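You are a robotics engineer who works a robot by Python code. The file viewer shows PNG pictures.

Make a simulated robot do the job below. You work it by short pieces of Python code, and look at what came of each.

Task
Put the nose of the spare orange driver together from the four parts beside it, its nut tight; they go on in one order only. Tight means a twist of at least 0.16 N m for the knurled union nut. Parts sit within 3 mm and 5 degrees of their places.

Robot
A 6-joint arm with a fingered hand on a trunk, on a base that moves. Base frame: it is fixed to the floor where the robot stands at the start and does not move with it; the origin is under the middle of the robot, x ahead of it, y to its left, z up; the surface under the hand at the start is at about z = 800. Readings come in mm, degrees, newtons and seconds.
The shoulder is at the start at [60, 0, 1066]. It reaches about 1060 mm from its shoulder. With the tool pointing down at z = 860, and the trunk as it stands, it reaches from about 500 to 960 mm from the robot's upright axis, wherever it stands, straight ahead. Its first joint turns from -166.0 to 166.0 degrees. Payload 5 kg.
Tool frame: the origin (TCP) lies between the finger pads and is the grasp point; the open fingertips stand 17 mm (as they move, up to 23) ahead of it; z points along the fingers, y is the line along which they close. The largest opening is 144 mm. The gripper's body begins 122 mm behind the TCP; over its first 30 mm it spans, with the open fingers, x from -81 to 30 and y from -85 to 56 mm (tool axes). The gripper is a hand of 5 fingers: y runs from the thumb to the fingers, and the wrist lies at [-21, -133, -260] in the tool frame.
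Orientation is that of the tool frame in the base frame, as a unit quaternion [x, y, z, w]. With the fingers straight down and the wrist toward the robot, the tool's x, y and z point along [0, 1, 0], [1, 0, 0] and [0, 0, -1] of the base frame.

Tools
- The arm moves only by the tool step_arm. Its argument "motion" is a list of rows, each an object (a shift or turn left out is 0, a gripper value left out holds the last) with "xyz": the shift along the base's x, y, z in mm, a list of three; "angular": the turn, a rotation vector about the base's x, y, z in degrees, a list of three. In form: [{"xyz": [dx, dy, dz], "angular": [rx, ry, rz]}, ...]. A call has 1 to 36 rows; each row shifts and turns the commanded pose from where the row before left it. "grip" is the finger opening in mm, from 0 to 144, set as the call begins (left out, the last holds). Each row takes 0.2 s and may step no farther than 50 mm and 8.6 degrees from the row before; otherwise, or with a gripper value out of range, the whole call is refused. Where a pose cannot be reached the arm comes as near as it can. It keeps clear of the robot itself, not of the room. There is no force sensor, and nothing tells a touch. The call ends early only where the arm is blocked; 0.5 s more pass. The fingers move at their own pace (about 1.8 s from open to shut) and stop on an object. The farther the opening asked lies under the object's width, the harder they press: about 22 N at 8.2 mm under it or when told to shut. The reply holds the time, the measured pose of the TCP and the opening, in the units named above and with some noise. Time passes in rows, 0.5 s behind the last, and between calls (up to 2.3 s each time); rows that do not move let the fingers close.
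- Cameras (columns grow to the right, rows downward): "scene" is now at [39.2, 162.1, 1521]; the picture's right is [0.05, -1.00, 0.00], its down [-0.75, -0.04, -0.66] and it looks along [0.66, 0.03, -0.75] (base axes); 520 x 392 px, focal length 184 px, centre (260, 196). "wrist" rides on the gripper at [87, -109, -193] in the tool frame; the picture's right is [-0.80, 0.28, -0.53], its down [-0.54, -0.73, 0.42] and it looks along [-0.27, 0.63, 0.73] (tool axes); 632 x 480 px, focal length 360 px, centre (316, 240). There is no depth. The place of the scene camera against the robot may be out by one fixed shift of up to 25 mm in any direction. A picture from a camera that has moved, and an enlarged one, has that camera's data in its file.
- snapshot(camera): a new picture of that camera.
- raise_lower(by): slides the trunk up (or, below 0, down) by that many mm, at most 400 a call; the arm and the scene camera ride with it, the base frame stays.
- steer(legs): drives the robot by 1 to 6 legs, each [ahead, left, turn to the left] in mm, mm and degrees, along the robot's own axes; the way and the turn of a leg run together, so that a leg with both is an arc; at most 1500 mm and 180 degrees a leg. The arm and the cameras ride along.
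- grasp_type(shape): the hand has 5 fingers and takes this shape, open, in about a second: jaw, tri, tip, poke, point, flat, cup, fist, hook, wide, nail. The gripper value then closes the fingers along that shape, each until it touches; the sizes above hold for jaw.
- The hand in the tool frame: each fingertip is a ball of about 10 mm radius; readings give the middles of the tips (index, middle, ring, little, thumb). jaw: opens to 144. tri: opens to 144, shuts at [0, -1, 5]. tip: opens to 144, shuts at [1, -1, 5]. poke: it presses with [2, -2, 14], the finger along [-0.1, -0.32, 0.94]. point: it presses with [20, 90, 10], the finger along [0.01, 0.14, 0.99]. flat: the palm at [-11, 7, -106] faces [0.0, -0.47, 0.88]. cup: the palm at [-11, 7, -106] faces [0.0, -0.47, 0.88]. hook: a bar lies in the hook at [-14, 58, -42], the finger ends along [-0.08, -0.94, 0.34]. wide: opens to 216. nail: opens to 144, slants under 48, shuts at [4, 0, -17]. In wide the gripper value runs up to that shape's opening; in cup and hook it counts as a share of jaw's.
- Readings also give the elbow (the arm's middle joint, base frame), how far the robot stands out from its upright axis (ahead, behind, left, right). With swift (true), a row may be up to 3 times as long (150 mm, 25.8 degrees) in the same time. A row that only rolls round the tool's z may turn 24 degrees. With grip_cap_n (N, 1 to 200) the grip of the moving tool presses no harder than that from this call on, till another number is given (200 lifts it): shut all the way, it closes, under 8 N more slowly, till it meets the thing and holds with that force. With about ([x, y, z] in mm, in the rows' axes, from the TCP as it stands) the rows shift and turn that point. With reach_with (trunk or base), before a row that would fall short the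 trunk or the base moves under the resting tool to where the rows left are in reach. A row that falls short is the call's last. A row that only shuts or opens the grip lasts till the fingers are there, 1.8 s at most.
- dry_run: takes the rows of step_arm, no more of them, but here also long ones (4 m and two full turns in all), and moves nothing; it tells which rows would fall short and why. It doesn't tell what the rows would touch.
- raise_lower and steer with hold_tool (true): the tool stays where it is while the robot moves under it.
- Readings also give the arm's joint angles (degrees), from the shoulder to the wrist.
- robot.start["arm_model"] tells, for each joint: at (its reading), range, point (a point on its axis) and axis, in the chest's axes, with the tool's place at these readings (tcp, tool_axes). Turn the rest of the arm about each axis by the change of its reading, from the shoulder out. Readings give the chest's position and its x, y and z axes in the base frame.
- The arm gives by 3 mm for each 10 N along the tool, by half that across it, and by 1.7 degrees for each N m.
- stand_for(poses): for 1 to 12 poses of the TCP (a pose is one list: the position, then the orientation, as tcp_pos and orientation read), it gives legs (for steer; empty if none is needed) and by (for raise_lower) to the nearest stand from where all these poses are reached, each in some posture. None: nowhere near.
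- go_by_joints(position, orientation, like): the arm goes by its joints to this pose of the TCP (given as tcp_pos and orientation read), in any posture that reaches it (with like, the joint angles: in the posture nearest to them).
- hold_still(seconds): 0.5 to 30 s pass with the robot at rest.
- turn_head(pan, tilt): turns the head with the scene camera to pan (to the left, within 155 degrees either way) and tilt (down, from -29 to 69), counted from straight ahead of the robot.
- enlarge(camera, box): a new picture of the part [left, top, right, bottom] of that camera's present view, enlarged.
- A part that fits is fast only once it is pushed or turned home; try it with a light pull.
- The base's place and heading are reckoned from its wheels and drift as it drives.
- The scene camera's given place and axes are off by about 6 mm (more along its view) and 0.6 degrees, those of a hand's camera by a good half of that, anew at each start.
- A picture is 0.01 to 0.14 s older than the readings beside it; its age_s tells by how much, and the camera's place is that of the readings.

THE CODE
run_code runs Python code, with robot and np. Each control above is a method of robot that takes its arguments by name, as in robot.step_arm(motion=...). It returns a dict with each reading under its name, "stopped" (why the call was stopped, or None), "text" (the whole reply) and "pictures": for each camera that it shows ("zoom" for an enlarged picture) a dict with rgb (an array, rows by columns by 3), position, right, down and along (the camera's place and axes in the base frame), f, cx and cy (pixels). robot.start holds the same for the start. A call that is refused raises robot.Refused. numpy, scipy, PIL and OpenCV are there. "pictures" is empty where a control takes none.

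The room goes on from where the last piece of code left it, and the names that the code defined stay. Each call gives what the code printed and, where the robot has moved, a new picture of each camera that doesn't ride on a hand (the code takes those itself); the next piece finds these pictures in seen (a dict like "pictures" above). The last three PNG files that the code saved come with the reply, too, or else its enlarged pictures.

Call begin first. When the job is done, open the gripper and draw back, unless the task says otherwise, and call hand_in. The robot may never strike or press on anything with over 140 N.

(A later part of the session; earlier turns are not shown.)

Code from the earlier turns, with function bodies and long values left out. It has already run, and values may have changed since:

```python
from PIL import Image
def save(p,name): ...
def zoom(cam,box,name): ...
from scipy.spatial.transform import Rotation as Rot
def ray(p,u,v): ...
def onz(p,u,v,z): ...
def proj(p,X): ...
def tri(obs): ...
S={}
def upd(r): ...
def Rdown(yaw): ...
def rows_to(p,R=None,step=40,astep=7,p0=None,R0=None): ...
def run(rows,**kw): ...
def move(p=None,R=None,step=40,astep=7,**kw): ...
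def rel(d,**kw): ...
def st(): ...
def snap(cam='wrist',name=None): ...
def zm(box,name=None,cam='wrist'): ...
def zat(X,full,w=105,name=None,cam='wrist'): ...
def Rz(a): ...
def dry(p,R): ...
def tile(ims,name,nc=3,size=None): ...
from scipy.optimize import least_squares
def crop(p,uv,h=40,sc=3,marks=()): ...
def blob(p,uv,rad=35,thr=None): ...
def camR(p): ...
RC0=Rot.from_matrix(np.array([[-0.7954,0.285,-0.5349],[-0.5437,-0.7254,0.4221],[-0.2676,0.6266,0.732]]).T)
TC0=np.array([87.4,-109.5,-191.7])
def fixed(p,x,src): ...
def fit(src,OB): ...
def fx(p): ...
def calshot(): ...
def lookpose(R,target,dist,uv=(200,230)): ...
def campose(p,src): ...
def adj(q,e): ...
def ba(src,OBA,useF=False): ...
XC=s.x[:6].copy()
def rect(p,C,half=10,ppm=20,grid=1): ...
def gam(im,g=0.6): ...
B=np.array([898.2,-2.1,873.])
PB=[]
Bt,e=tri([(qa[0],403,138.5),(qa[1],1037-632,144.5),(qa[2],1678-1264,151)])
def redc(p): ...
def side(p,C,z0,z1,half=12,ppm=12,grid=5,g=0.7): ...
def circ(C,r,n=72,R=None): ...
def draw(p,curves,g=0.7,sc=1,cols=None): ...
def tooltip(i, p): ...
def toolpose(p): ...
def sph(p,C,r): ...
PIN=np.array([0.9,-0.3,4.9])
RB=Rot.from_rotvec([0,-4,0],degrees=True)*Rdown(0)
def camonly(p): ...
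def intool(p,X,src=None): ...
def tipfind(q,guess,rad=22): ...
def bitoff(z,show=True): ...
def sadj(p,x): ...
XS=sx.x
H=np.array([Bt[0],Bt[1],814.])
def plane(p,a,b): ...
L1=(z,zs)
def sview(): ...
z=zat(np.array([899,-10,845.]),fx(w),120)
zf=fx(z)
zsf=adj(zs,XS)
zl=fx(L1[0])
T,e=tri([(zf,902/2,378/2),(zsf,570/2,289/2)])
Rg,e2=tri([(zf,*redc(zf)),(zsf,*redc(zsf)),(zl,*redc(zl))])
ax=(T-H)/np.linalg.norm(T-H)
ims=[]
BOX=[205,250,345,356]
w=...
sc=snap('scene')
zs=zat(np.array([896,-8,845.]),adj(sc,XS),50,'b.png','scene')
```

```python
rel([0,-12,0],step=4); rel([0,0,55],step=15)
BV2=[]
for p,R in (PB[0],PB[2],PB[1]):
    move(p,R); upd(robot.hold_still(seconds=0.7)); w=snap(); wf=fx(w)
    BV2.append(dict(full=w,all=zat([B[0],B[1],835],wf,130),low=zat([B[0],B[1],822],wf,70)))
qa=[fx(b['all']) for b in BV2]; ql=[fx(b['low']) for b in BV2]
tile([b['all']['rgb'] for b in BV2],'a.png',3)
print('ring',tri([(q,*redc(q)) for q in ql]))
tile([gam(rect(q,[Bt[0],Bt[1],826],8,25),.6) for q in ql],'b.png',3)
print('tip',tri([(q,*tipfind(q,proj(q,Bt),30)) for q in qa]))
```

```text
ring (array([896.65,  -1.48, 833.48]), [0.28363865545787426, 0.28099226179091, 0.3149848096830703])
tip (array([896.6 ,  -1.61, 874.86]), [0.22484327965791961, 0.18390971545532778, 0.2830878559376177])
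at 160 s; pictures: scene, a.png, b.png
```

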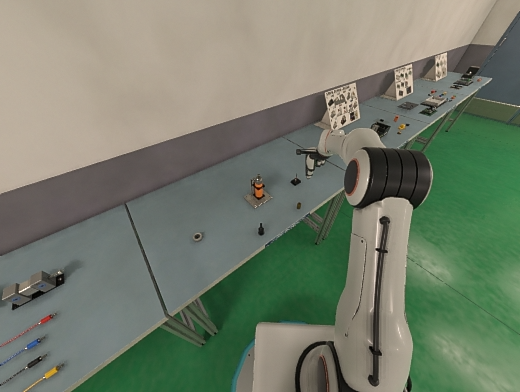

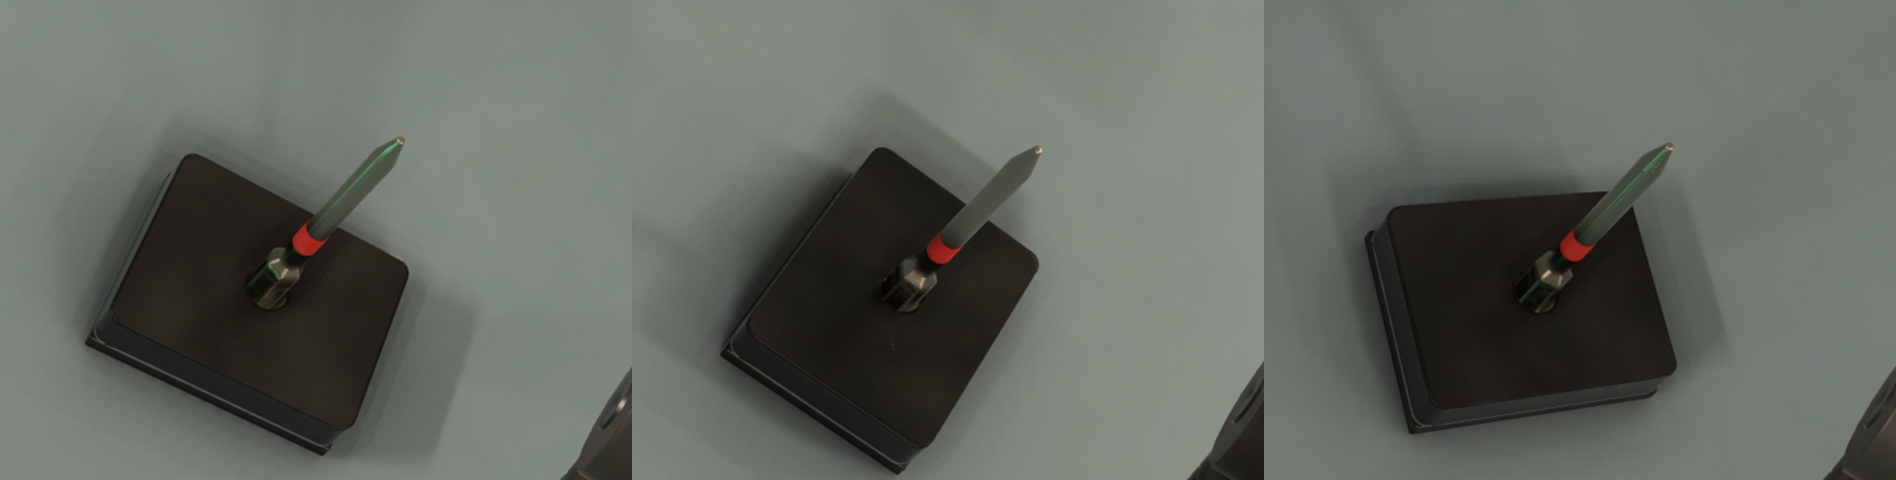

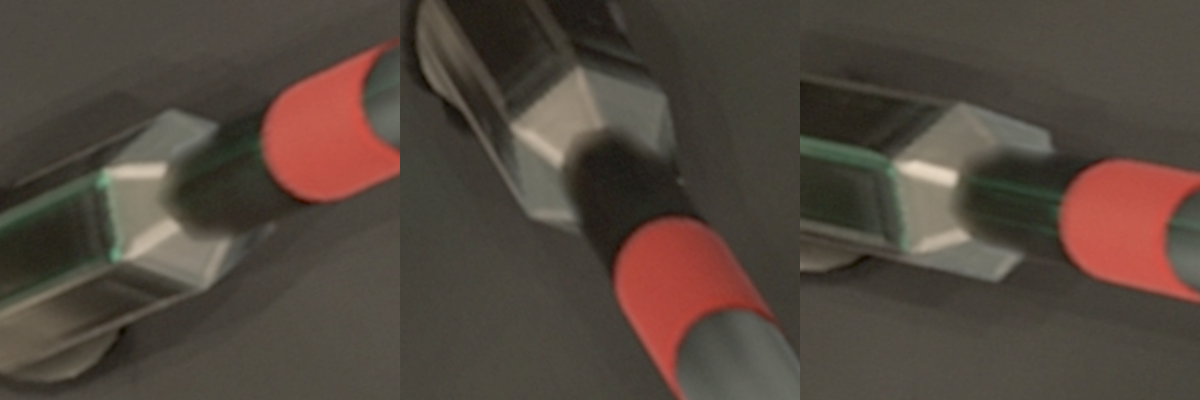

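```python
Bt=np.array([896.45,-1.7,875.5])
run([{}]*4,grip=18)
move(np.array([Bt[0],Bt[1],900])-RB.apply(PIN),RB,step=25); move(np.array([Bt[0]-.5,Bt[1],856.5])-RB.apply(PIN),step=10)
BOX=[225,285,330,365]
def seetip(guess=None,zt=None):
    z=zm(BOX); 
    # bit tip in the tool frame, its depth from the known height
    q=fx(z); uv=tipfind(q,proj(q,Bt) if guess is None else guess,28); X=onz(q,*uv,Bt[2]); o,Rt=toolpose(z); pin=o+Rt.apply(PIN)
    return z,uv,X-pin
z,uv,d=seetip(); print(uv,d,S['p'])
for ax_ in (1,0):
  for sg in [1,1,1,1,-1,-1,-1,-1]:
    dd=np.zeros(3); dd[ax_]=.35*sg; rel(dd); z,uv,d=seetip(); print(dd,uv,d,S['p'],z['position'],S['r']['joint angles'])
save(z,'a.png')
```

```text
[528.81 142.16] [-0.49  1.77 18.27] [895.6  -4.2 862. ]
[0.   0.35 0.  ] [528.47 142.38] [-0.55  1.82 18.29] [895.6  -4.2 862. ] [ 774.7   83.5 1047. ] [2.2, 50.6, 0.0, 65.5, -3.1, 26.5, -11.6]
[0.   0.35 0.  ] [539.83 147.37] [-0.37  0.47 18.31] [896.   -4.3 862.3] [ 773.6   83.8 1046.5] [2.1, 50.6, 0.0, 65.5, -3.3, 26.5, -11.3]
[0.   0.35 0.  ] [535.94 151.01] [-0.71  0.57 17.93] [896.2  -3.5 863.1] [ 773.5   83.3 1047.1] [2.1, 50.6, 0.0, 65.6, -3.3, 26.5, -11.3]
[0.   0.35 0.  ] [537.11 151.28] [-0.71  0.47 18.01] [896.2  -3.4 863. ] [ 773.5   83.3 1047. ] [2.1, 50.6, 0.0, 65.5, -3.3, 26.5, -11.3]
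[ 0.   -0.35  0.  ] [537.06 151.25] [-0.71  0.48 18.01] [896.2  -3.4 863. ] [ 773.5   83.3 1047. ] [2.1, 50.6, 0.0, 65.5, -3.3, 26.5, -11.3]
[ 0.   -0.35  0.  ] [538.42 143.42] [-0.4   1.   18.82] [896.2  -3.2 861.9] [ 773.5   83.4 1045.3] [2.1, 50.7, 0.0, 65.5, -3.2, 26.5, -11.4]
[ 0.   -0.35  0.  ] [537.27 143.95] [-0.46  1.05 18.71] [896.2  -3.3 862.1] [ 773.5   83.4 1045.4] [2.1, 50.7, 0.0, 65.5, -3.2, 26.4, -11.4]
[ 0.   -0.35  0.  ] [525.46 143.37] [-0.68  1.99 18.04] [895.7  -4.3 862.3] [ 773.3   81.5 1047.3] [2.2, 50.6, 0.0, 65.5, -3.1, 26.5, -11.6]
[0.35 0.   0.  ] [525.14 143.83] [-0.75  2.01 18.04] [895.8  -4.3 862.3] [ 773.3   81.5 1047.3] [2.2, 50.6, 0.0, 65.5, -3.1, 26.6, -11.6]
[0.35 0.   0.  ] [523.11 154.89] [-2.37  2.15 18.62] [896.7  -2.9 862.1] [ 775.3   83.1 1045.9] [2.2, 50.8, 0.0, 65.1, -3.2, 26.8, -11.6]
[0.35 0.   0.  ] [525.76 153.34] [-2.14  1.99 18.75] [896.5  -2.8 861.9] [ 775.2   83.2 1045.7] [2.2, 50.8, 0.0, 65.2, -3.2, 26.7, -11.6]
[0.35 0.   0.  ] [525.96 153.24] [-2.12  1.97 18.75] [896.5  -2.8 861.9] [ 775.1   83.2 1045.7] [2.2, 50.8, 0.0, 65.2, -3.2, 26.7, -11.6]
[-0.35  0.    0.  ] [525.24 153.03] [-2.14  2.05 18.75] [896.4  -2.8 861.9] [ 775.1   83.2 1045.7] [2.2, 50.8, 0.0, 65.2, -3.2, 26.7, -11.6]
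[-0.35  0.    0.  ] [532.47 141.97] [-0.34  1.5  18.43] [894.9  -4.5 862.6] [ 774.2   83.7 1045.9] [2.2, 50.6, 0.0, 65.6, -3.1, 26.5, -11.5]
[-0.35  0.    0.  ] [530.83 144.96] [-0.63  1.49 18.25] [895.1  -4.5 862.9] [ 774.4   83.7 1046.1] [2.2, 50.6, 0.0, 65.5, -3.1, 26.5, -11.5]
[-0.35  0.    0.  ] [530.69 145.  ] [-0.64  1.51 18.25] [895.1  -4.5 862.9] [ 774.4   83.7 1046.1] [2.2, 50.6, 0.0, 65.5, -3.2, 26.5, -11.5]
at 170 s; pictures: scene, a.png
```

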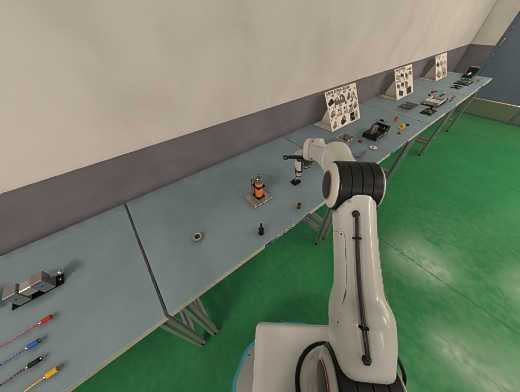

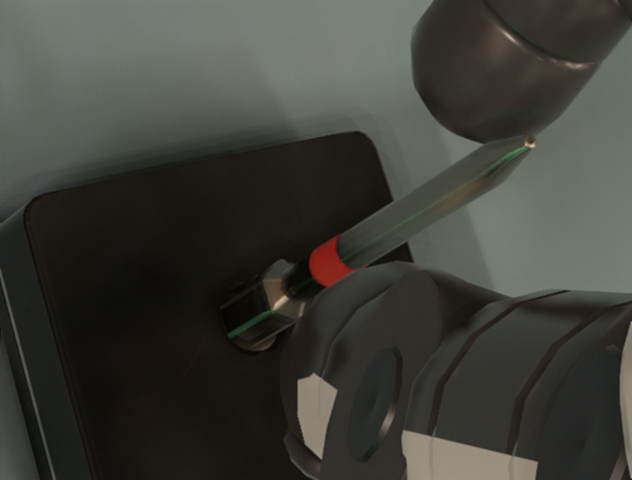

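```python
c0=S['cp'].copy()
for off in [(0,0),(0,.3),(0,.6),(0,.9),(0,1.2),(-.3,1.2),(-.6,1.2),(-.9,1.2),(-.9,1.2),(-.9,1.2)]:
    t=c0+[off[0],off[1],0]
    run([dict(xyz=list(map(float,t+[0,0,3]-S['cp']))),{},dict(xyz=[0,0,-3.])]); z,uv,d=seetip(); print(off,uv,d,d[:2]+off,S['p']-S['cp'])
```

```text
(0, 0) [536.69 135.32] [ 1.    0.98 17.86] [1.   0.98] [ 0.19 -1.6   1.39]
(0, 0.3) [542.32 140.77] [ 0.47  0.42 18.31] [0.47 0.72] [ 0.69 -0.3   0.99]
(0, 0.6) [540.12 138.05] [ 0.4   0.89 18.64] [0.4  1.49] [ 0.79 -1.1   0.69]
(0, 0.9) [538.59 143.6 ] [-0.23  0.86 18.58] [-0.23  1.76] [-0.41 -1.7   0.29]
(0, 1.2) [536.16 141.01] [-0.16  1.23 18.65] [-0.16  2.43] [-0.41 -2.5   0.19]
(-0.3, 1.2) [541.1  141.89] [-0.06  0.76 18.82] [-0.36  1.96] [-0.21 -2.   -0.11]
(-0.6, 1.2) [541.14 129.36] [ 1.43  1.   18.52] [0.83 2.2 ] [-0.11 -3.    0.79]
(-0.9, 1.2) [542.78 138.88] [ 1.11  0.16 17.72] [0.21 1.36] [-0.21 -1.9   1.19]
(-0.9, 1.2) [550.27 138.8 ] [ 1.36 -0.44 18.08] [0.46 0.76] [-0.01 -0.1   0.99]
(-0.9, 1.2) [548.09 151.35] [-0.48 -0.34 18.66] [-1.38  0.86] [ 0.39 -0.7   0.39]
at 179 s; pictures: scene, 383_zoom.png, 385_zoom.png, 387_zoom.png
```

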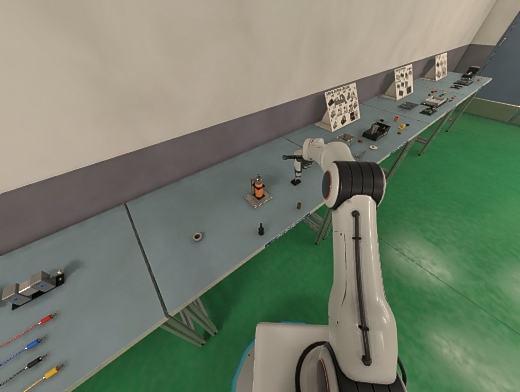

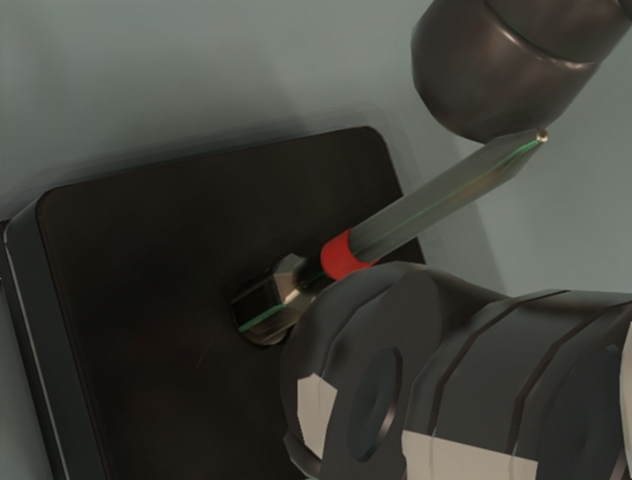

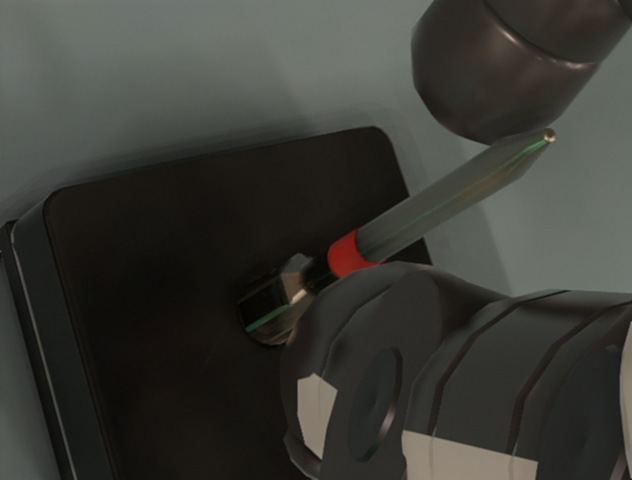

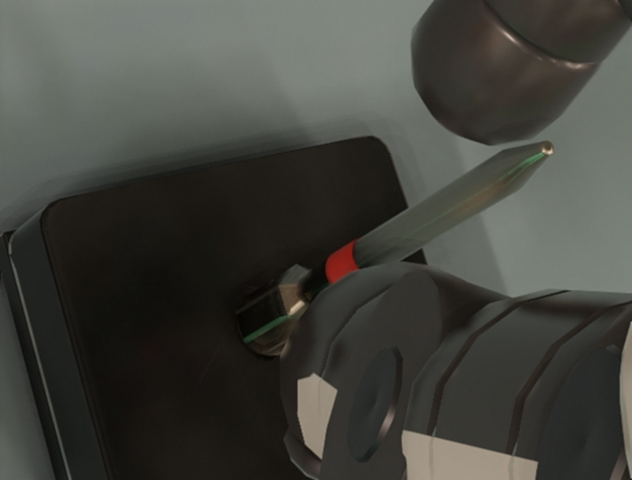

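```python
def trunk(by):
    z0=S['r']['chest position'][2]
    r=upd(robot.raise_lower(by=float(by))); S['cp']=S['cp']+[0,0,by]; return r
z,uv,d=seetip(); print(uv,d,S['p'])
for by in (2,-2,2,-2,.5,.5,.5,-1.5,3,-3):
    t0=S['r']['clock']; r=trunk(by); z,uv,d=seetip(); print(by,uv,d,S['p'],r['chest position'],r['joint angles'],round(r['clock']-t0,1))
save(z,'a.png')
```

```text
[548.12 151.3 ] [-0.47 -0.34 18.66] [895.4  -2.1 861.8]
2 [531.86 154.06] [ 0.16 -0.06 15.84] [895.8  -1.6 865. ] [2.1, -0.1, 1066.7] [2.1, 50.4, 0.0, 65.7, -3.4, 26.6, -11.3] 0.5
-2 [543.22 149.05] [ 0.31 -0.36 17.43] [895.9  -3.  864.5] [2.1, 0.0, 1066.7] [2.0, 50.5, 0.0, 65.7, -3.3, 26.5, -11.2] 0.7
2 [534.16 156.23] [ 0.13 -0.42 15.76] [896.6  -2.8 864.5] [2.1, 0.0, 1066.7] [2.0, 50.4, 0.0, 65.7, -3.4, 26.6, -11.2] 0.5
-2 [550.81 150.28] [-0.03 -0.72 18.42] [896.3  -1.2 861.9] [2.2, 0.0, 1066.6] [2.0, 50.5, 0.0, 65.7, -3.4, 26.4, -11.1] 0.6
0.5 [540.01 148.75] [ 0.1   0.04 17.48] [894.9  -2.9 863.4] [2.1, -0.1, 1066.7] [2.0, 50.5, 0.0, 65.7, -3.3, 26.5, -11.2] 0.5
0.5 [539.86 149.45] [ 0.18 -0.08 17.24] [895.   -2.9 863.5] [2.1, 0.0, 1066.7] [2.0, 50.5, 0.0, 65.7, -3.3, 26.5, -11.2] 0.5
0.5 [536.89 153.35] [ 0.06 -0.23 16.56] [895.1  -2.3 864.3] [2.1, 0.0, 1066.7] [2.0, 50.4, 0.0, 65.7, -3.4, 26.6, -11.2] 0.5
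-1.5 [545.05 151.11] [-0.29 -0.27 18.15] [895.2  -1.8 862.4] [2.2, 0.0, 1066.6] [2.0, 50.5, 0.0, 65.7, -3.4, 26.5, -11.1] 0.6
3 [536.09 159.69] [ 0.15 -0.91 15.39] [895.6  -0.9 865.3] [2.4, -0.0, 1068.3] [2.0, 50.5, 0.0, 65.8, -3.4, 26.4, -11.0] 0.8
-3 [547.04 149.  ] [ 0.32 -0.61 17.75] [895.4  -2.1 862.6] [2.3, -0.0, 1068.3] [2.0, 50.7, 0.0, 65.8, -3.2, 26.1, -11.1] 0.7
at 185 s; pictures: scene, a.png
```

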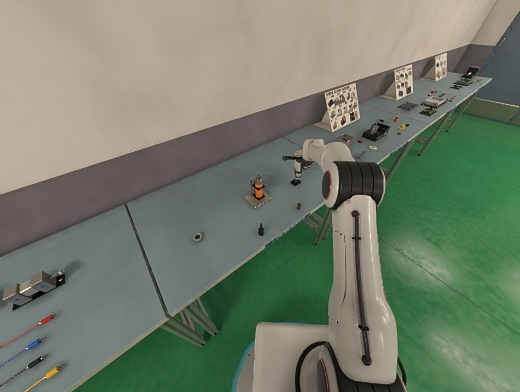

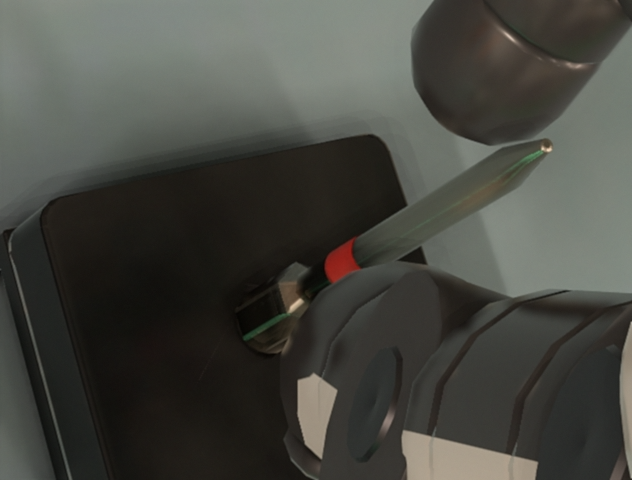

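```python
rel([0,0,40],step=10); rel([0,-20,0])
BX2=None
w=snap(); u,v=proj(fx(w),Bt); BX2=[int(u-50),int(v-40),int(u+55),int(v+40)]
def tipuv():
    z=zm(BX2); q=fx(z); uv=tipfind(q,proj(q,Bt),28); return z,uv
def gbj(p,R=None):
    R=S['cR'] if R is None else R
    r=upd(robot.go_by_joints(position=list(map(float,p)),orientation=list(map(float,R.as_quat())),like=S['r']['joint angles'])); S['cp']=np.array(p,float); S['cR']=R; return r
c0=S['cp'].copy(); z,uv=tipuv(); print(uv)
for off in [(0,0,3),(0,0,0),(0,0,3),(0,0,0),(0,.3,0),(0,.6,0),(0,.9,0),(0,1.2,0),(0,0,0),(.3,0,0),(.6,0,0),(.9,0,0),(0,0,0)]:
    t0=S['r']['clock']; r=gbj(c0+off); z,uv=tipuv(); print(off,uv,S['p']-S['cp'],r['joint angles'],round(r['clock']-t0,1))
save(z,'a.png')
```

```text
[298.27 247.13]
(0, 0, 3) [301.33 256.32] [-0.51  0.   -0.51] [3.6, 48.0, 0.0, 64.4, -2.7, 31.0, -15.1] 0.7
(0, 0, 0) [317.8  250.67] [ 0.09  1.2  -0.51] [3.6, 48.3, 0.0, 64.4, -2.6, 30.6, -15.0] 0.7
(0, 0, 3) [299.18 256.51] [ 0.89  0.1  -0.91] [3.6, 48.0, 0.0, 64.3, -2.7, 31.0, -15.2] 0.6
(0, 0, 0) [311.89 250.  ] [-0.41 -0.4   0.29] [3.6, 48.3, 0.0, 64.4, -2.6, 30.7, -15.1] 0.8
(0, 0.3, 0) [313.9  251.15] [-0.41 -0.5   0.19] [3.6, 48.3, 0.0, 64.4, -2.6, 30.7, -15.1] 0.4
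(0, 0.6, 0) [321.56 255.41] [-0.41 -0.5  -0.81] [3.5, 48.3, 0.0, 64.4, -2.7, 30.6, -14.9] 0.8
(0, 0.9, 0) [319.48 254.29] [-0.41 -1.   -0.81] [3.5, 48.3, 0.0, 64.4, -2.7, 30.7, -14.9] 0.3
(0, 1.2, 0) [320.07 254.09] [-0.41 -1.3  -0.91] [3.5, 48.3, 0.0, 64.4, -2.7, 30.7, -14.9] 0.5
(0, 0, 0) [314.31 250.53] [ 0.29 -0.2  -0.91] [3.6, 48.3, 0.0, 64.4, -2.6, 30.7, -15.1] 0.6
(0.3, 0, 0) [314.56 250.44] [-0.01 -0.2  -0.91] [3.6, 48.3, 0.0, 64.4, -2.6, 30.7, -15.1] 0.4
(0.6, 0, 0) [312.11 259.47] [ 0.69 -0.1   0.29] [3.6, 48.4, 0.0, 64.1, -2.7, 30.9, -15.0] 0.7
(0.9, 0, 0) [313.53 258.01] [ 0.29 -0.1   0.39] [3.6, 48.4, 0.0, 64.1, -2.7, 30.8, -15.0] 0.4
(0, 0, 0) [313.17 258.08] [ 1.19 -0.2   0.39] [3.6, 48.4, 0.0, 64.1, -2.7, 30.8, -15.0] 0.4
at 194 s; pictures: scene, a.png
```

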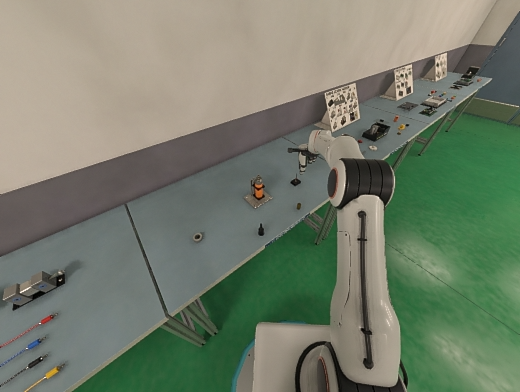

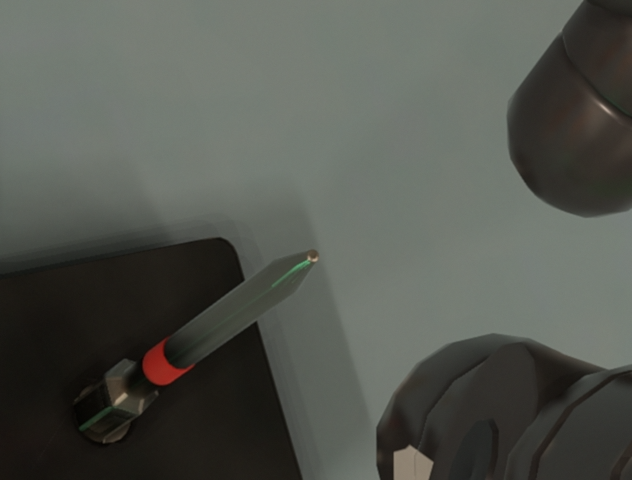

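```python
move(np.array([Bt[0],Bt[1],900])-RB.apply(PIN),RB); move(np.array([Bt[0],Bt[1],856.5])-RB.apply(PIN),step=10)
def centre(goal,tol=0.25,n=8):
    for i in range(n):
        z,uv,d=seetip(); e=d[:2]-np.array(goal); print('  ',uv,d)
        if np.abs(e[1])<tol and abs(e[0])<2*tol: return z,uv,d
        t=S['cp']+[0.7*e[0],0.7*e[1],0]; gbj(t+[0,0,2.5]); gbj(t)
    return seetip()
z,uv,d=centre((-0.7,0.4))
ims=[gam(z['rgb'],.6)]
r=run([{}]*4,grip=0,grip_cap_n=2)
for i in range(14):
    z,uv,d=seetip(uv); r=S['r']; print(r['clock'],uv,r['opening'],r['fingertips'][0],r['fingertips'][4])
    if i in (3,13): ims.append(gam(z['rgb'],.6))
    if uv[0]>575 or uv[0]<520: break
    upd(robot.hold_still(seconds=0.5))
tile(ims,'a.png',3)
```

```text
[555.08 151.81] [ 0.09 -1.25 18.41]
   [538.35 154.18] [-1.65  0.76 19.05]
   [541.41 147.78] [-0.72  0.58 18.89]
200.9 [549.06 142.01] 0.2 [1.7, 10.5, 5.8] [-0.2, -11.7, 4.4]
201.4 [547.65 145.53] 0.0 [1.7, 10.5, 5.8] [-1.1, -13.1, 3.7]
201.9 [547.65 145.61] 0.0 [1.7, 10.5, 5.8] [-1.1, -13.1, 3.7]
202.4 [547.76 145.65] 0.0 [1.7, 10.5, 5.8] [-1.1, -13.1, 3.7]
203.0 [547.98 145.6 ] 0.0 [1.7, 10.5, 5.8] [-1.1, -13.1, 3.7]
203.5 [547.91 145.62] 0.0 [1.7, 10.5, 5.8] [-1.1, -13.1, 3.7]
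204.0 [547.72 145.63] 0.0 [1.7, 10.5, 5.8] [-1.1, -13.1, 3.7]
204.5 [547.84 145.56] 0.0 [1.7, 10.5, 5.8] [-1.1, -13.1, 3.7]
205.0 [547.7  145.65] 0.0 [1.7, 10.5, 5.8] [-1.1, -13.1, 3.7]
205.5 [547.8  145.53] 0.0 [1.7, 10.5, 5.8] [-1.1, -13.1, 3.7]
206.0 [547.81 145.61] 0.0 [1.7, 10.5, 5.8] [-1.1, -13.1, 3.7]
206.5 [547.77 145.56] 0.0 [1.7, 10.5, 5.8] [-1.1, -13.1, 3.7]
207.0 [547.85 145.65] 0.0 [1.7, 10.5, 5.8] [-1.1, -13.1, 3.7]
207.6 [547.78 145.66] 0.0 [1.7, 10.5, 5.8] [-1.1, -13.1, 3.7]
at 208 s; pictures: scene, a.png
```

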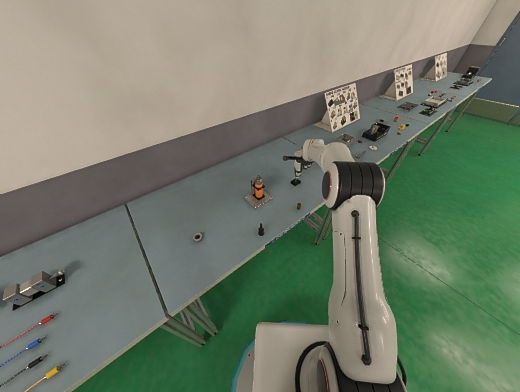

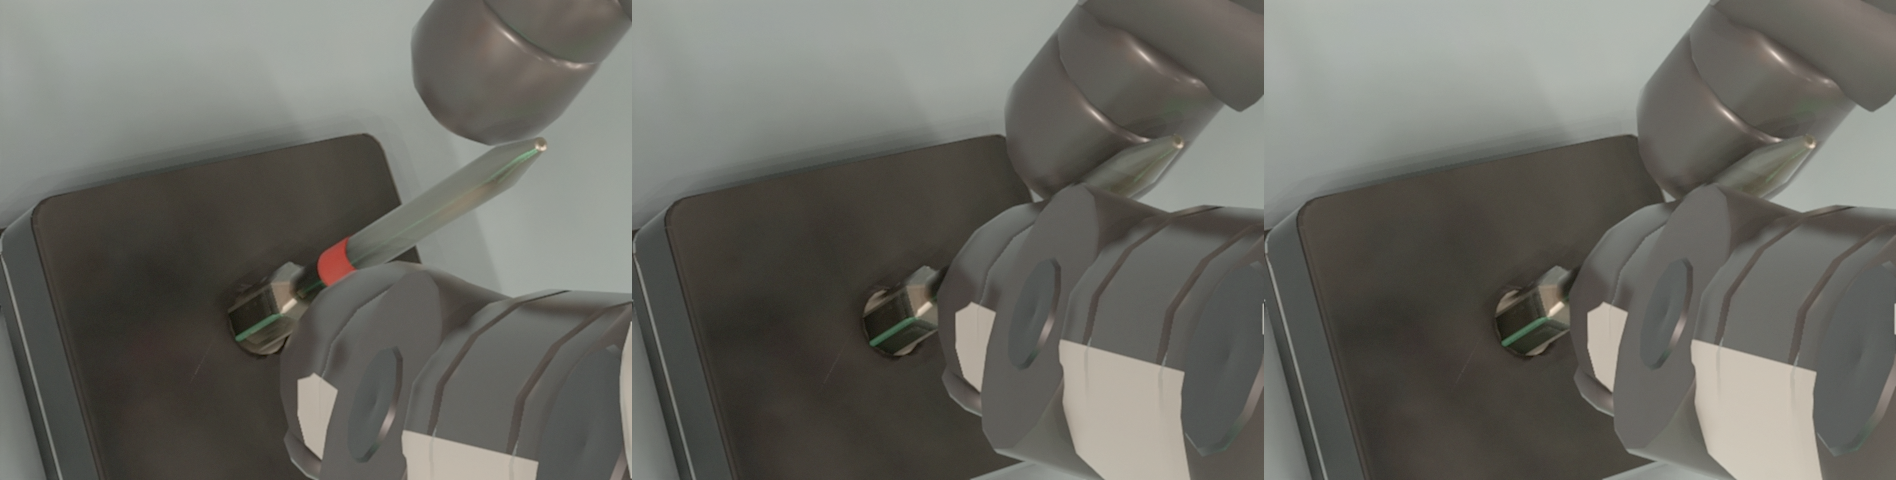

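```python
ims=[]
for cap in (3,4):
    run([{}]*2,grip=0,grip_cap_n=cap)
    for i in range(5):
        z,uv,d=seetip(uv); r=S['r']; print(cap,r['clock'],uv,r['opening'],r['fingertips'][0],r['fingertips'][4])
        upd(robot.hold_still(seconds=0.7))
    ims.append(gam(z['rgb'],.6))
tile(ims,'a.png',2)
```

```text
3 208.7 [543.6  140.08] 0.0 [1.7, 10.5, 5.8] [0.3, -11.8, 4.4]
3 209.4 [543.34 140.72] 0.0 [1.7, 10.5, 5.8] [0.3, -11.8, 4.4]
3 210.1 [543.18 140.72] 0.0 [1.7, 10.5, 5.8] [0.3, -11.8, 4.4]
3 210.8 [543.3 140.7] 0.0 [1.7, 10.5, 5.8] [0.3, -11.8, 4.4]
3 211.5 [543.11 140.68] 0.0 [1.7, 10.5, 5.8] [0.3, -11.8, 4.4]
4 212.9 [540.31 145.76] 0.0 [1.4, 9.4, 6.0] [0.0, -12.1, 4.4]
4 213.6 [542.9  145.57] 0.0 [1.7, 10.0, 6.3] [0.0, -12.1, 4.4]
4 214.3 [542.86 145.57] 0.0 [1.7, 10.0, 6.3] [0.0, -12.1, 4.4]
4 215.0 [542.88 145.62] 0.0 [1.7, 10.0, 6.3] [0.0, -12.1, 4.4]
4 215.7 [542.76 145.64] 0.0 [1.7, 10.0, 6.3] [0.0, -12.1, 4.4]
at 216 s; pictures: scene, a.png
```

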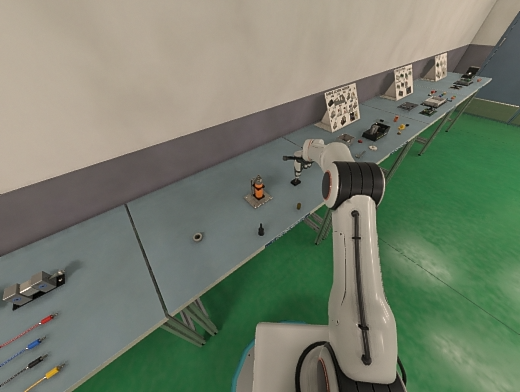

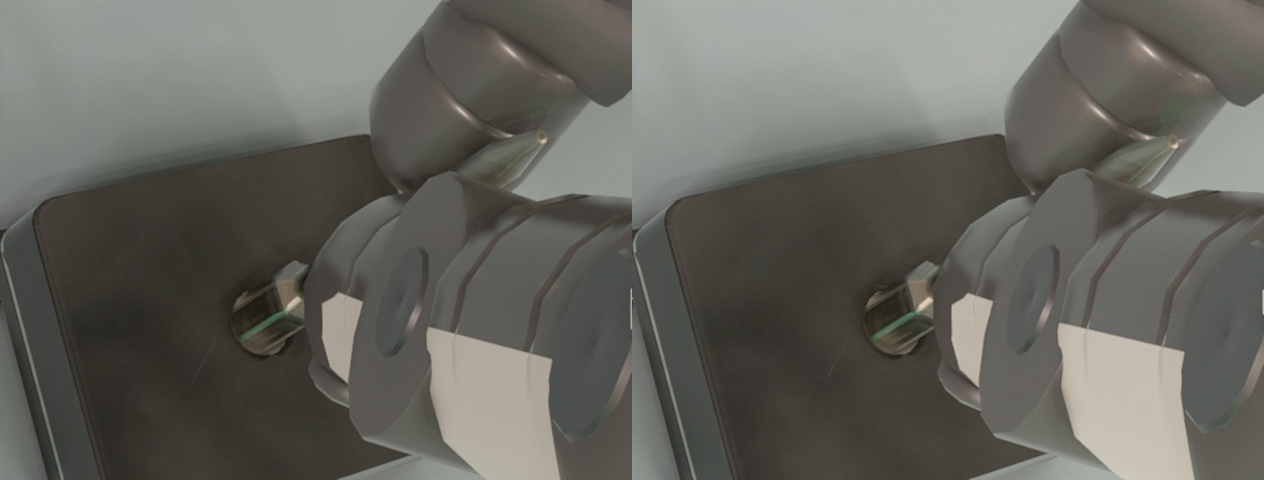

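```python
run([{}]*3,grip=0,grip_cap_n=3)
z,uv,d=seetip(uv); print(uv,S['r']['fingertips'][0],S['r']['fingertips'][4]); uv0=uv.copy(); ims=[gam(z['rgb'],.6)]
HP=[z]
for by in (2,2,2,3,4,7):
    gbj(S['cp']+[0,0,by]); z,uv,d=seetip(uv); r=S['r']; print(by,uv,r['fingertips'][0],r['fingertips'][4],S['p']); HP.append(z)
    ims.append(gam(z['rgb'],.6))
    if np.linalg.norm(uv-uv0)>25: break
tile(ims[:1]+ims[-5:],'a.png',3)
```

```text
[546.62 142.42] [1.7, 10.0, 6.3] [0.3, -11.7, 4.6]
2 [542.07 142.88] [1.7, 10.0, 6.3] [0.3, -11.7, 4.6] [897.3  -3.  862.6]
2 [541.85 142.32] [1.7, 10.0, 6.3] [0.3, -11.7, 4.6] [896.1  -2.3 865.2]
2 [543.15 143.17] [1.7, 10.0, 6.3] [0.3, -11.7, 4.6] [896.3  -4.2 868.6]
3 [542.85 142.66] [1.7, 10.0, 6.3] [0.3, -11.7, 4.6] [897.1  -2.9 869.9]
4 [542.84 142.65] [1.7, 10.0, 6.3] [0.3, -11.7, 4.6] [896.6  -2.7 874.1]
7 [542.77 142.58] [1.7, 10.0, 6.3] [0.3, -11.7, 4.6] [897.5  -2.7 881.2]
at 221 s; pictures: scene, a.png
```

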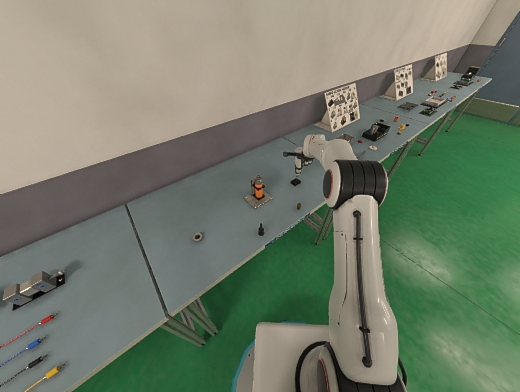

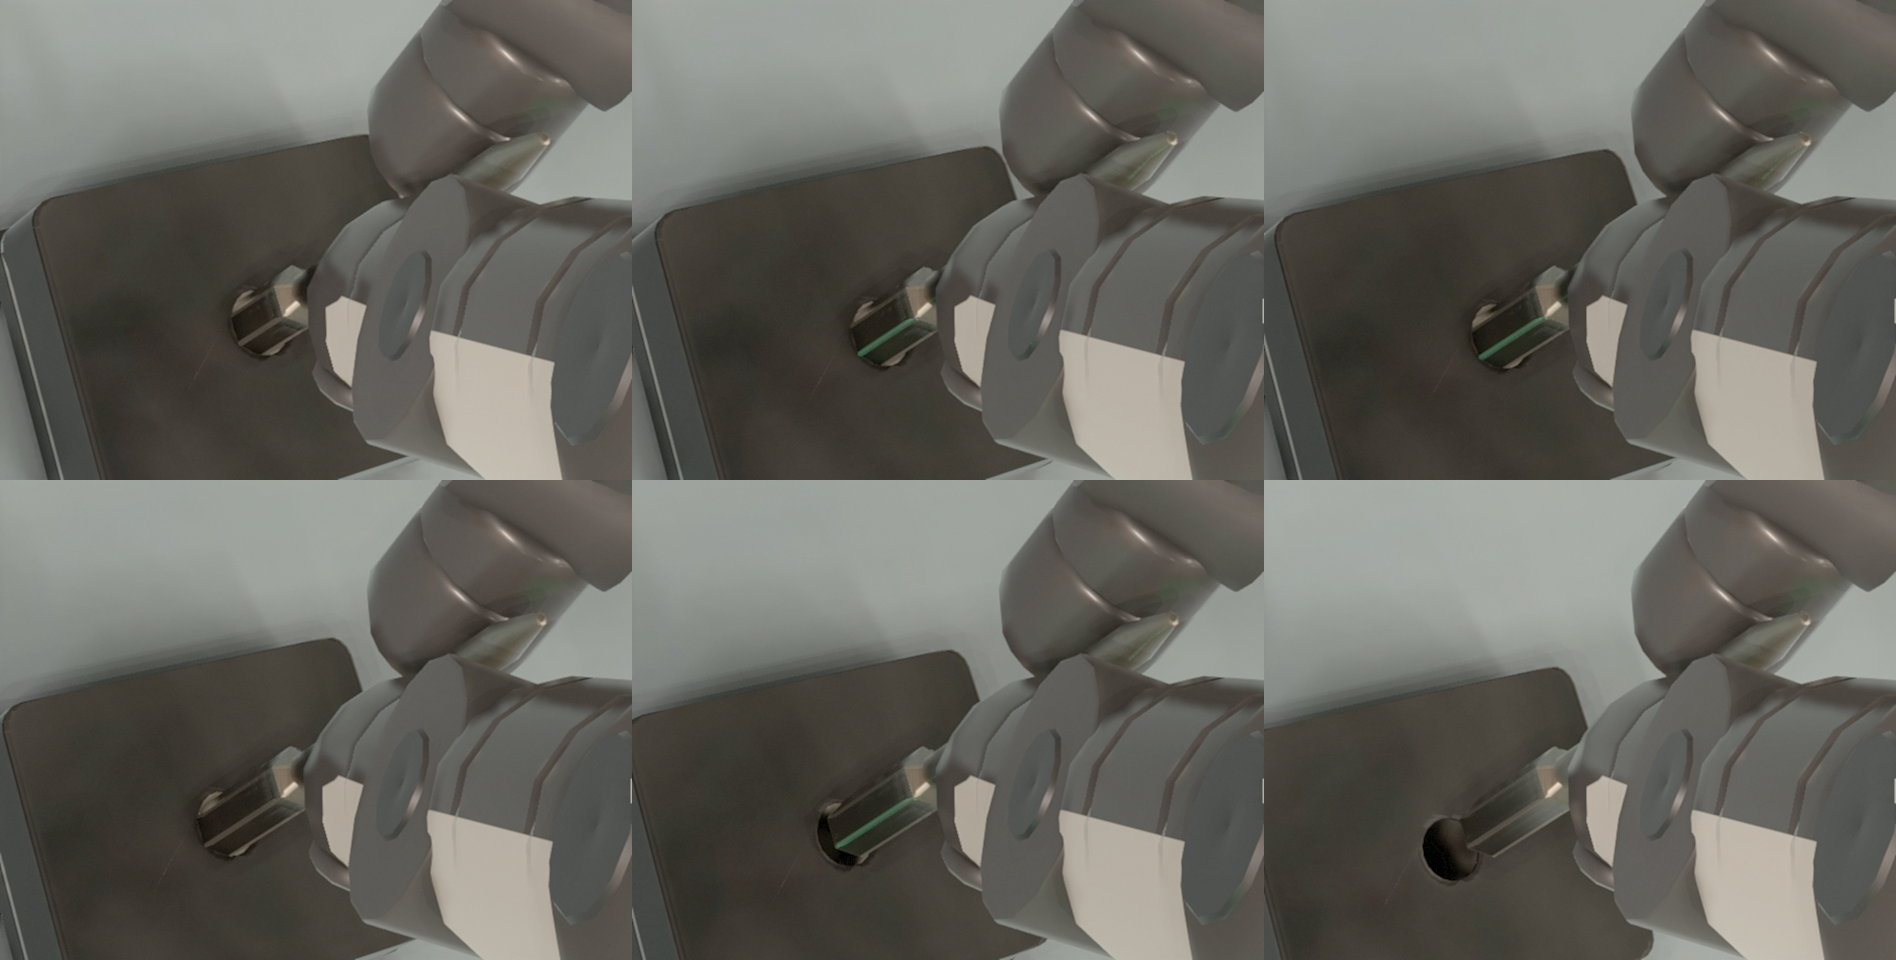

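```python
rel([0,0,30],step=8); rel([-40,30,20],step=12); upd(robot.hold_still(seconds=0.5))
z,uv,d=seetip(uv0); print(uv); HB=z
zh=zm([245,320,290,354]); HBz=zh
Image.fromarray(draw(z,[],.6,2)).save('a.png'); Image.fromarray(draw(zh,[],.6,2)).save('b.png')
sc=snap('scene'); zs=zat(S['p']-[0,0,25],adj(sc,XS),45,None,'scene'); HBs=zs; Image.fromarray(draw(zs,[],.6,2)).save('c.png')
```

```text
[535.37 142.97]
at 225 s; pictures: scene, a.png, b.png, c.png
```

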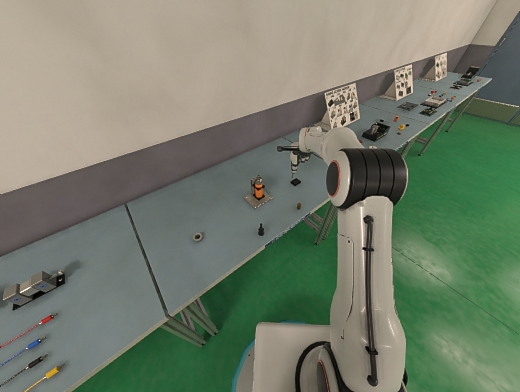

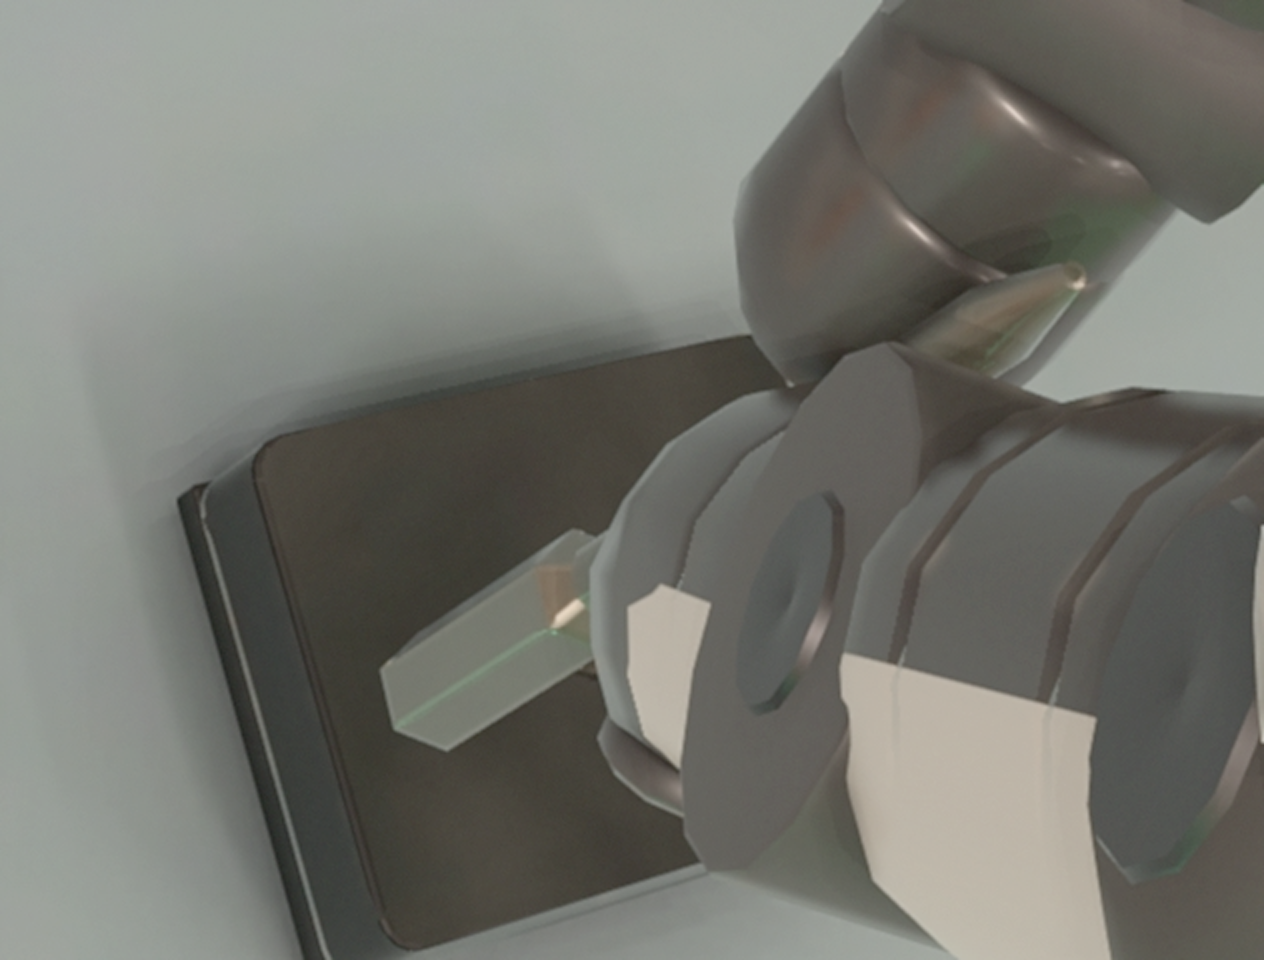

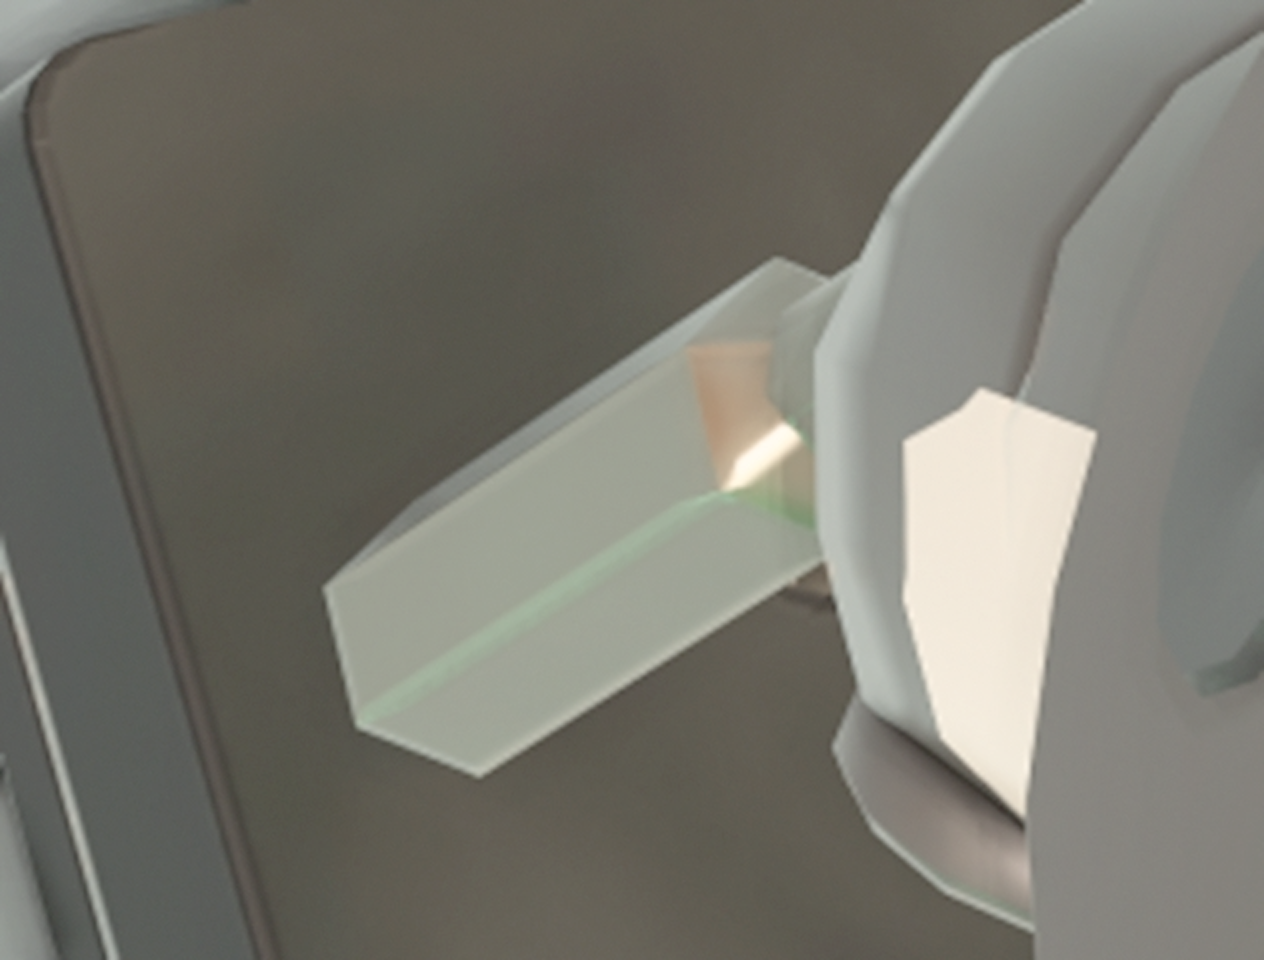

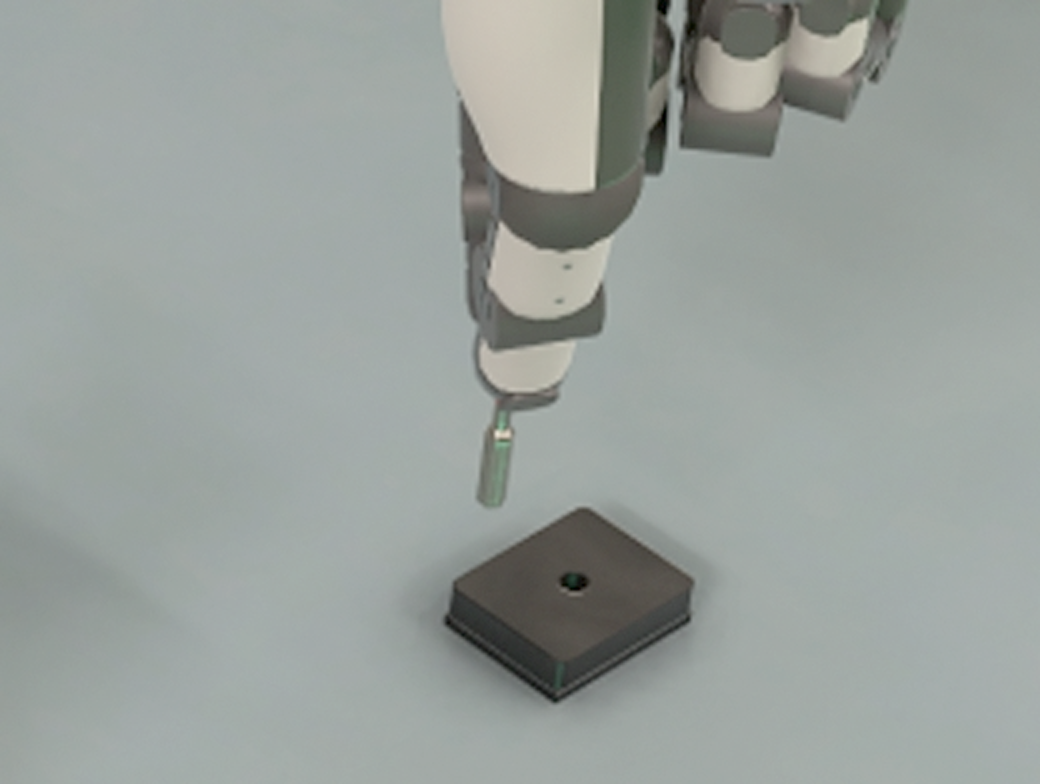

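```python
def toolcam(p):   # the picture's camera in the tool frame
    R=RC0*Rot.from_rotvec(XC[3:6],degrees=True); o=TC0+RC0.apply(XC[:3]); M=R.as_matrix()
    q=dict(p); q.update(position=o,right=M[:,0],down=M[:,1],along=M[:,2]); return q
def bitmodel(x):
    # x: foot centre (tool) 3, tilt 2, hex angle, hex length, total length ; frame: RB-level world axes
    Rw=RB.inv()*Rot.from_rotvec([x[3],x[4],0],degrees=True)
    a=np.radians(x[5]+60*np.arange(6)); ring=np.stack([3.667*np.cos(a),3.667*np.sin(a),0*a],1)
    return x[:3]+Rw.apply(ring), x[:3]+Rw.apply(ring+[0,0,x[6]]), x[:3]+Rw.apply([0,0,x[7]]), Rw
tz,th=toolcam(HB),toolcam(HBz)
x0=np.r_[PIN+RB.inv().apply([0,0,-54]),0,0,41,23,73]
b,t,tp,_=bitmodel(x0); print(proj(th,b)*2,proj(th,t)*2,proj(tz,tp))
```

```text
[[417.13 506.5 ]
 [332.44 601.06]
 [371.81 738.24]
 [496.23 778.5 ]
 [579.21 682.24]
 [539.49 547.41]] [[ 833.08  241.88]
 [ 747.51  339.56]
 [ 791.45  484.16]
 [ 921.28  528.42]
 [1004.92  428.82]
 [ 960.67  286.84]] [548.61 144.47]
at 225 s; pictures: none, as the robot has not moved
```

```python
def fitbit(th,cb,ct,tz,tipuv,L=None,x00=None,show=True):
    def res(x):
        b,t,tp,Rw=bitmodel(x); r=[]
        for i,uv in cb.items(): r+=list((proj(th,b[i])-np.array(uv)/2)/1.5)
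        for i,uv in ct.items(): r+=list((proj(th,t[i])-np.array(uv)/2)/2)
        r+=list((proj(tz,tp)-tipuv)/1.)
        axv=Rw.apply([0,0,1]); s=(PIN[2]-x[2])/axv[2]; pp=x[:3]+s*axv
        r+=[(pp[1]+0.9)/.6,(pp[0]-1.2)/1.0,x[3]/1.5,x[4]/1.5]
        if L is None: r+=[(x[7]-s-18.7)/1.0]
        else: r+=[(x[6]-L[0])/.01,(x[7]-L[1])/.01]
        return np.array(r)
    s=least_squares(res,x0 if x00 is None else x00); sd=np.sqrt(np.diag(np.linalg.inv(s.jac.T@s.jac)))
    b,t,tp,Rw=bitmodel(s.x); axv=Rw.apply([0,0,1]); pp=s.x[:3]+(PIN[2]-s.x[2])/axv[2]*axv
    if show: print('x',s.x,'sd',sd,'pinch pt',pp,'cost',2*s.cost)
    return s.x
xb=fitbit(th,{0:(412,502),1:(325,587),2:(358,727),3:(481,777)},{0:(777,257),1:(688,347),2:(724,492)},tz,np.array([1074,276])/2)
def bitcurves(x):
    b,t,tp,_=bitmodel(x); return [np.r_[b,b[:1]],np.r_[t,t[:1]],np.array([x[:3],tp])]
Image.fromarray(draw(th,bitcurves(xb),.6,2)).save('a.png')
ims=[]
for i in range(3):
    upd(robot.hold_still(seconds=1.5)); ims.append(gam(zm(BOX)['rgb'],.6))
tile([gam(HB['rgb'],.6)]+ims[1:],'b.png',3)
print(S['r']['fingertips'])
```

```text
x [ 1.85 -4.93 56.71 -0.28  0.89 37.61 20.07 70.74] sd [0.64 0.82 1.99 0.6  0.92 0.66 0.75 2.08] pinch pt [ 2.1  -0.49  4.9 ] cost 3.3644555812789427
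[[1.7, 10.0, 6.3], [-11.5, -4.7, -76.3], [-35.3, -7.9, -87.7], [-51.7, -10.2, -94.7], [1.2, -12.5, 5.0]]
at 229 s; pictures: scene, a.png, b.png
```

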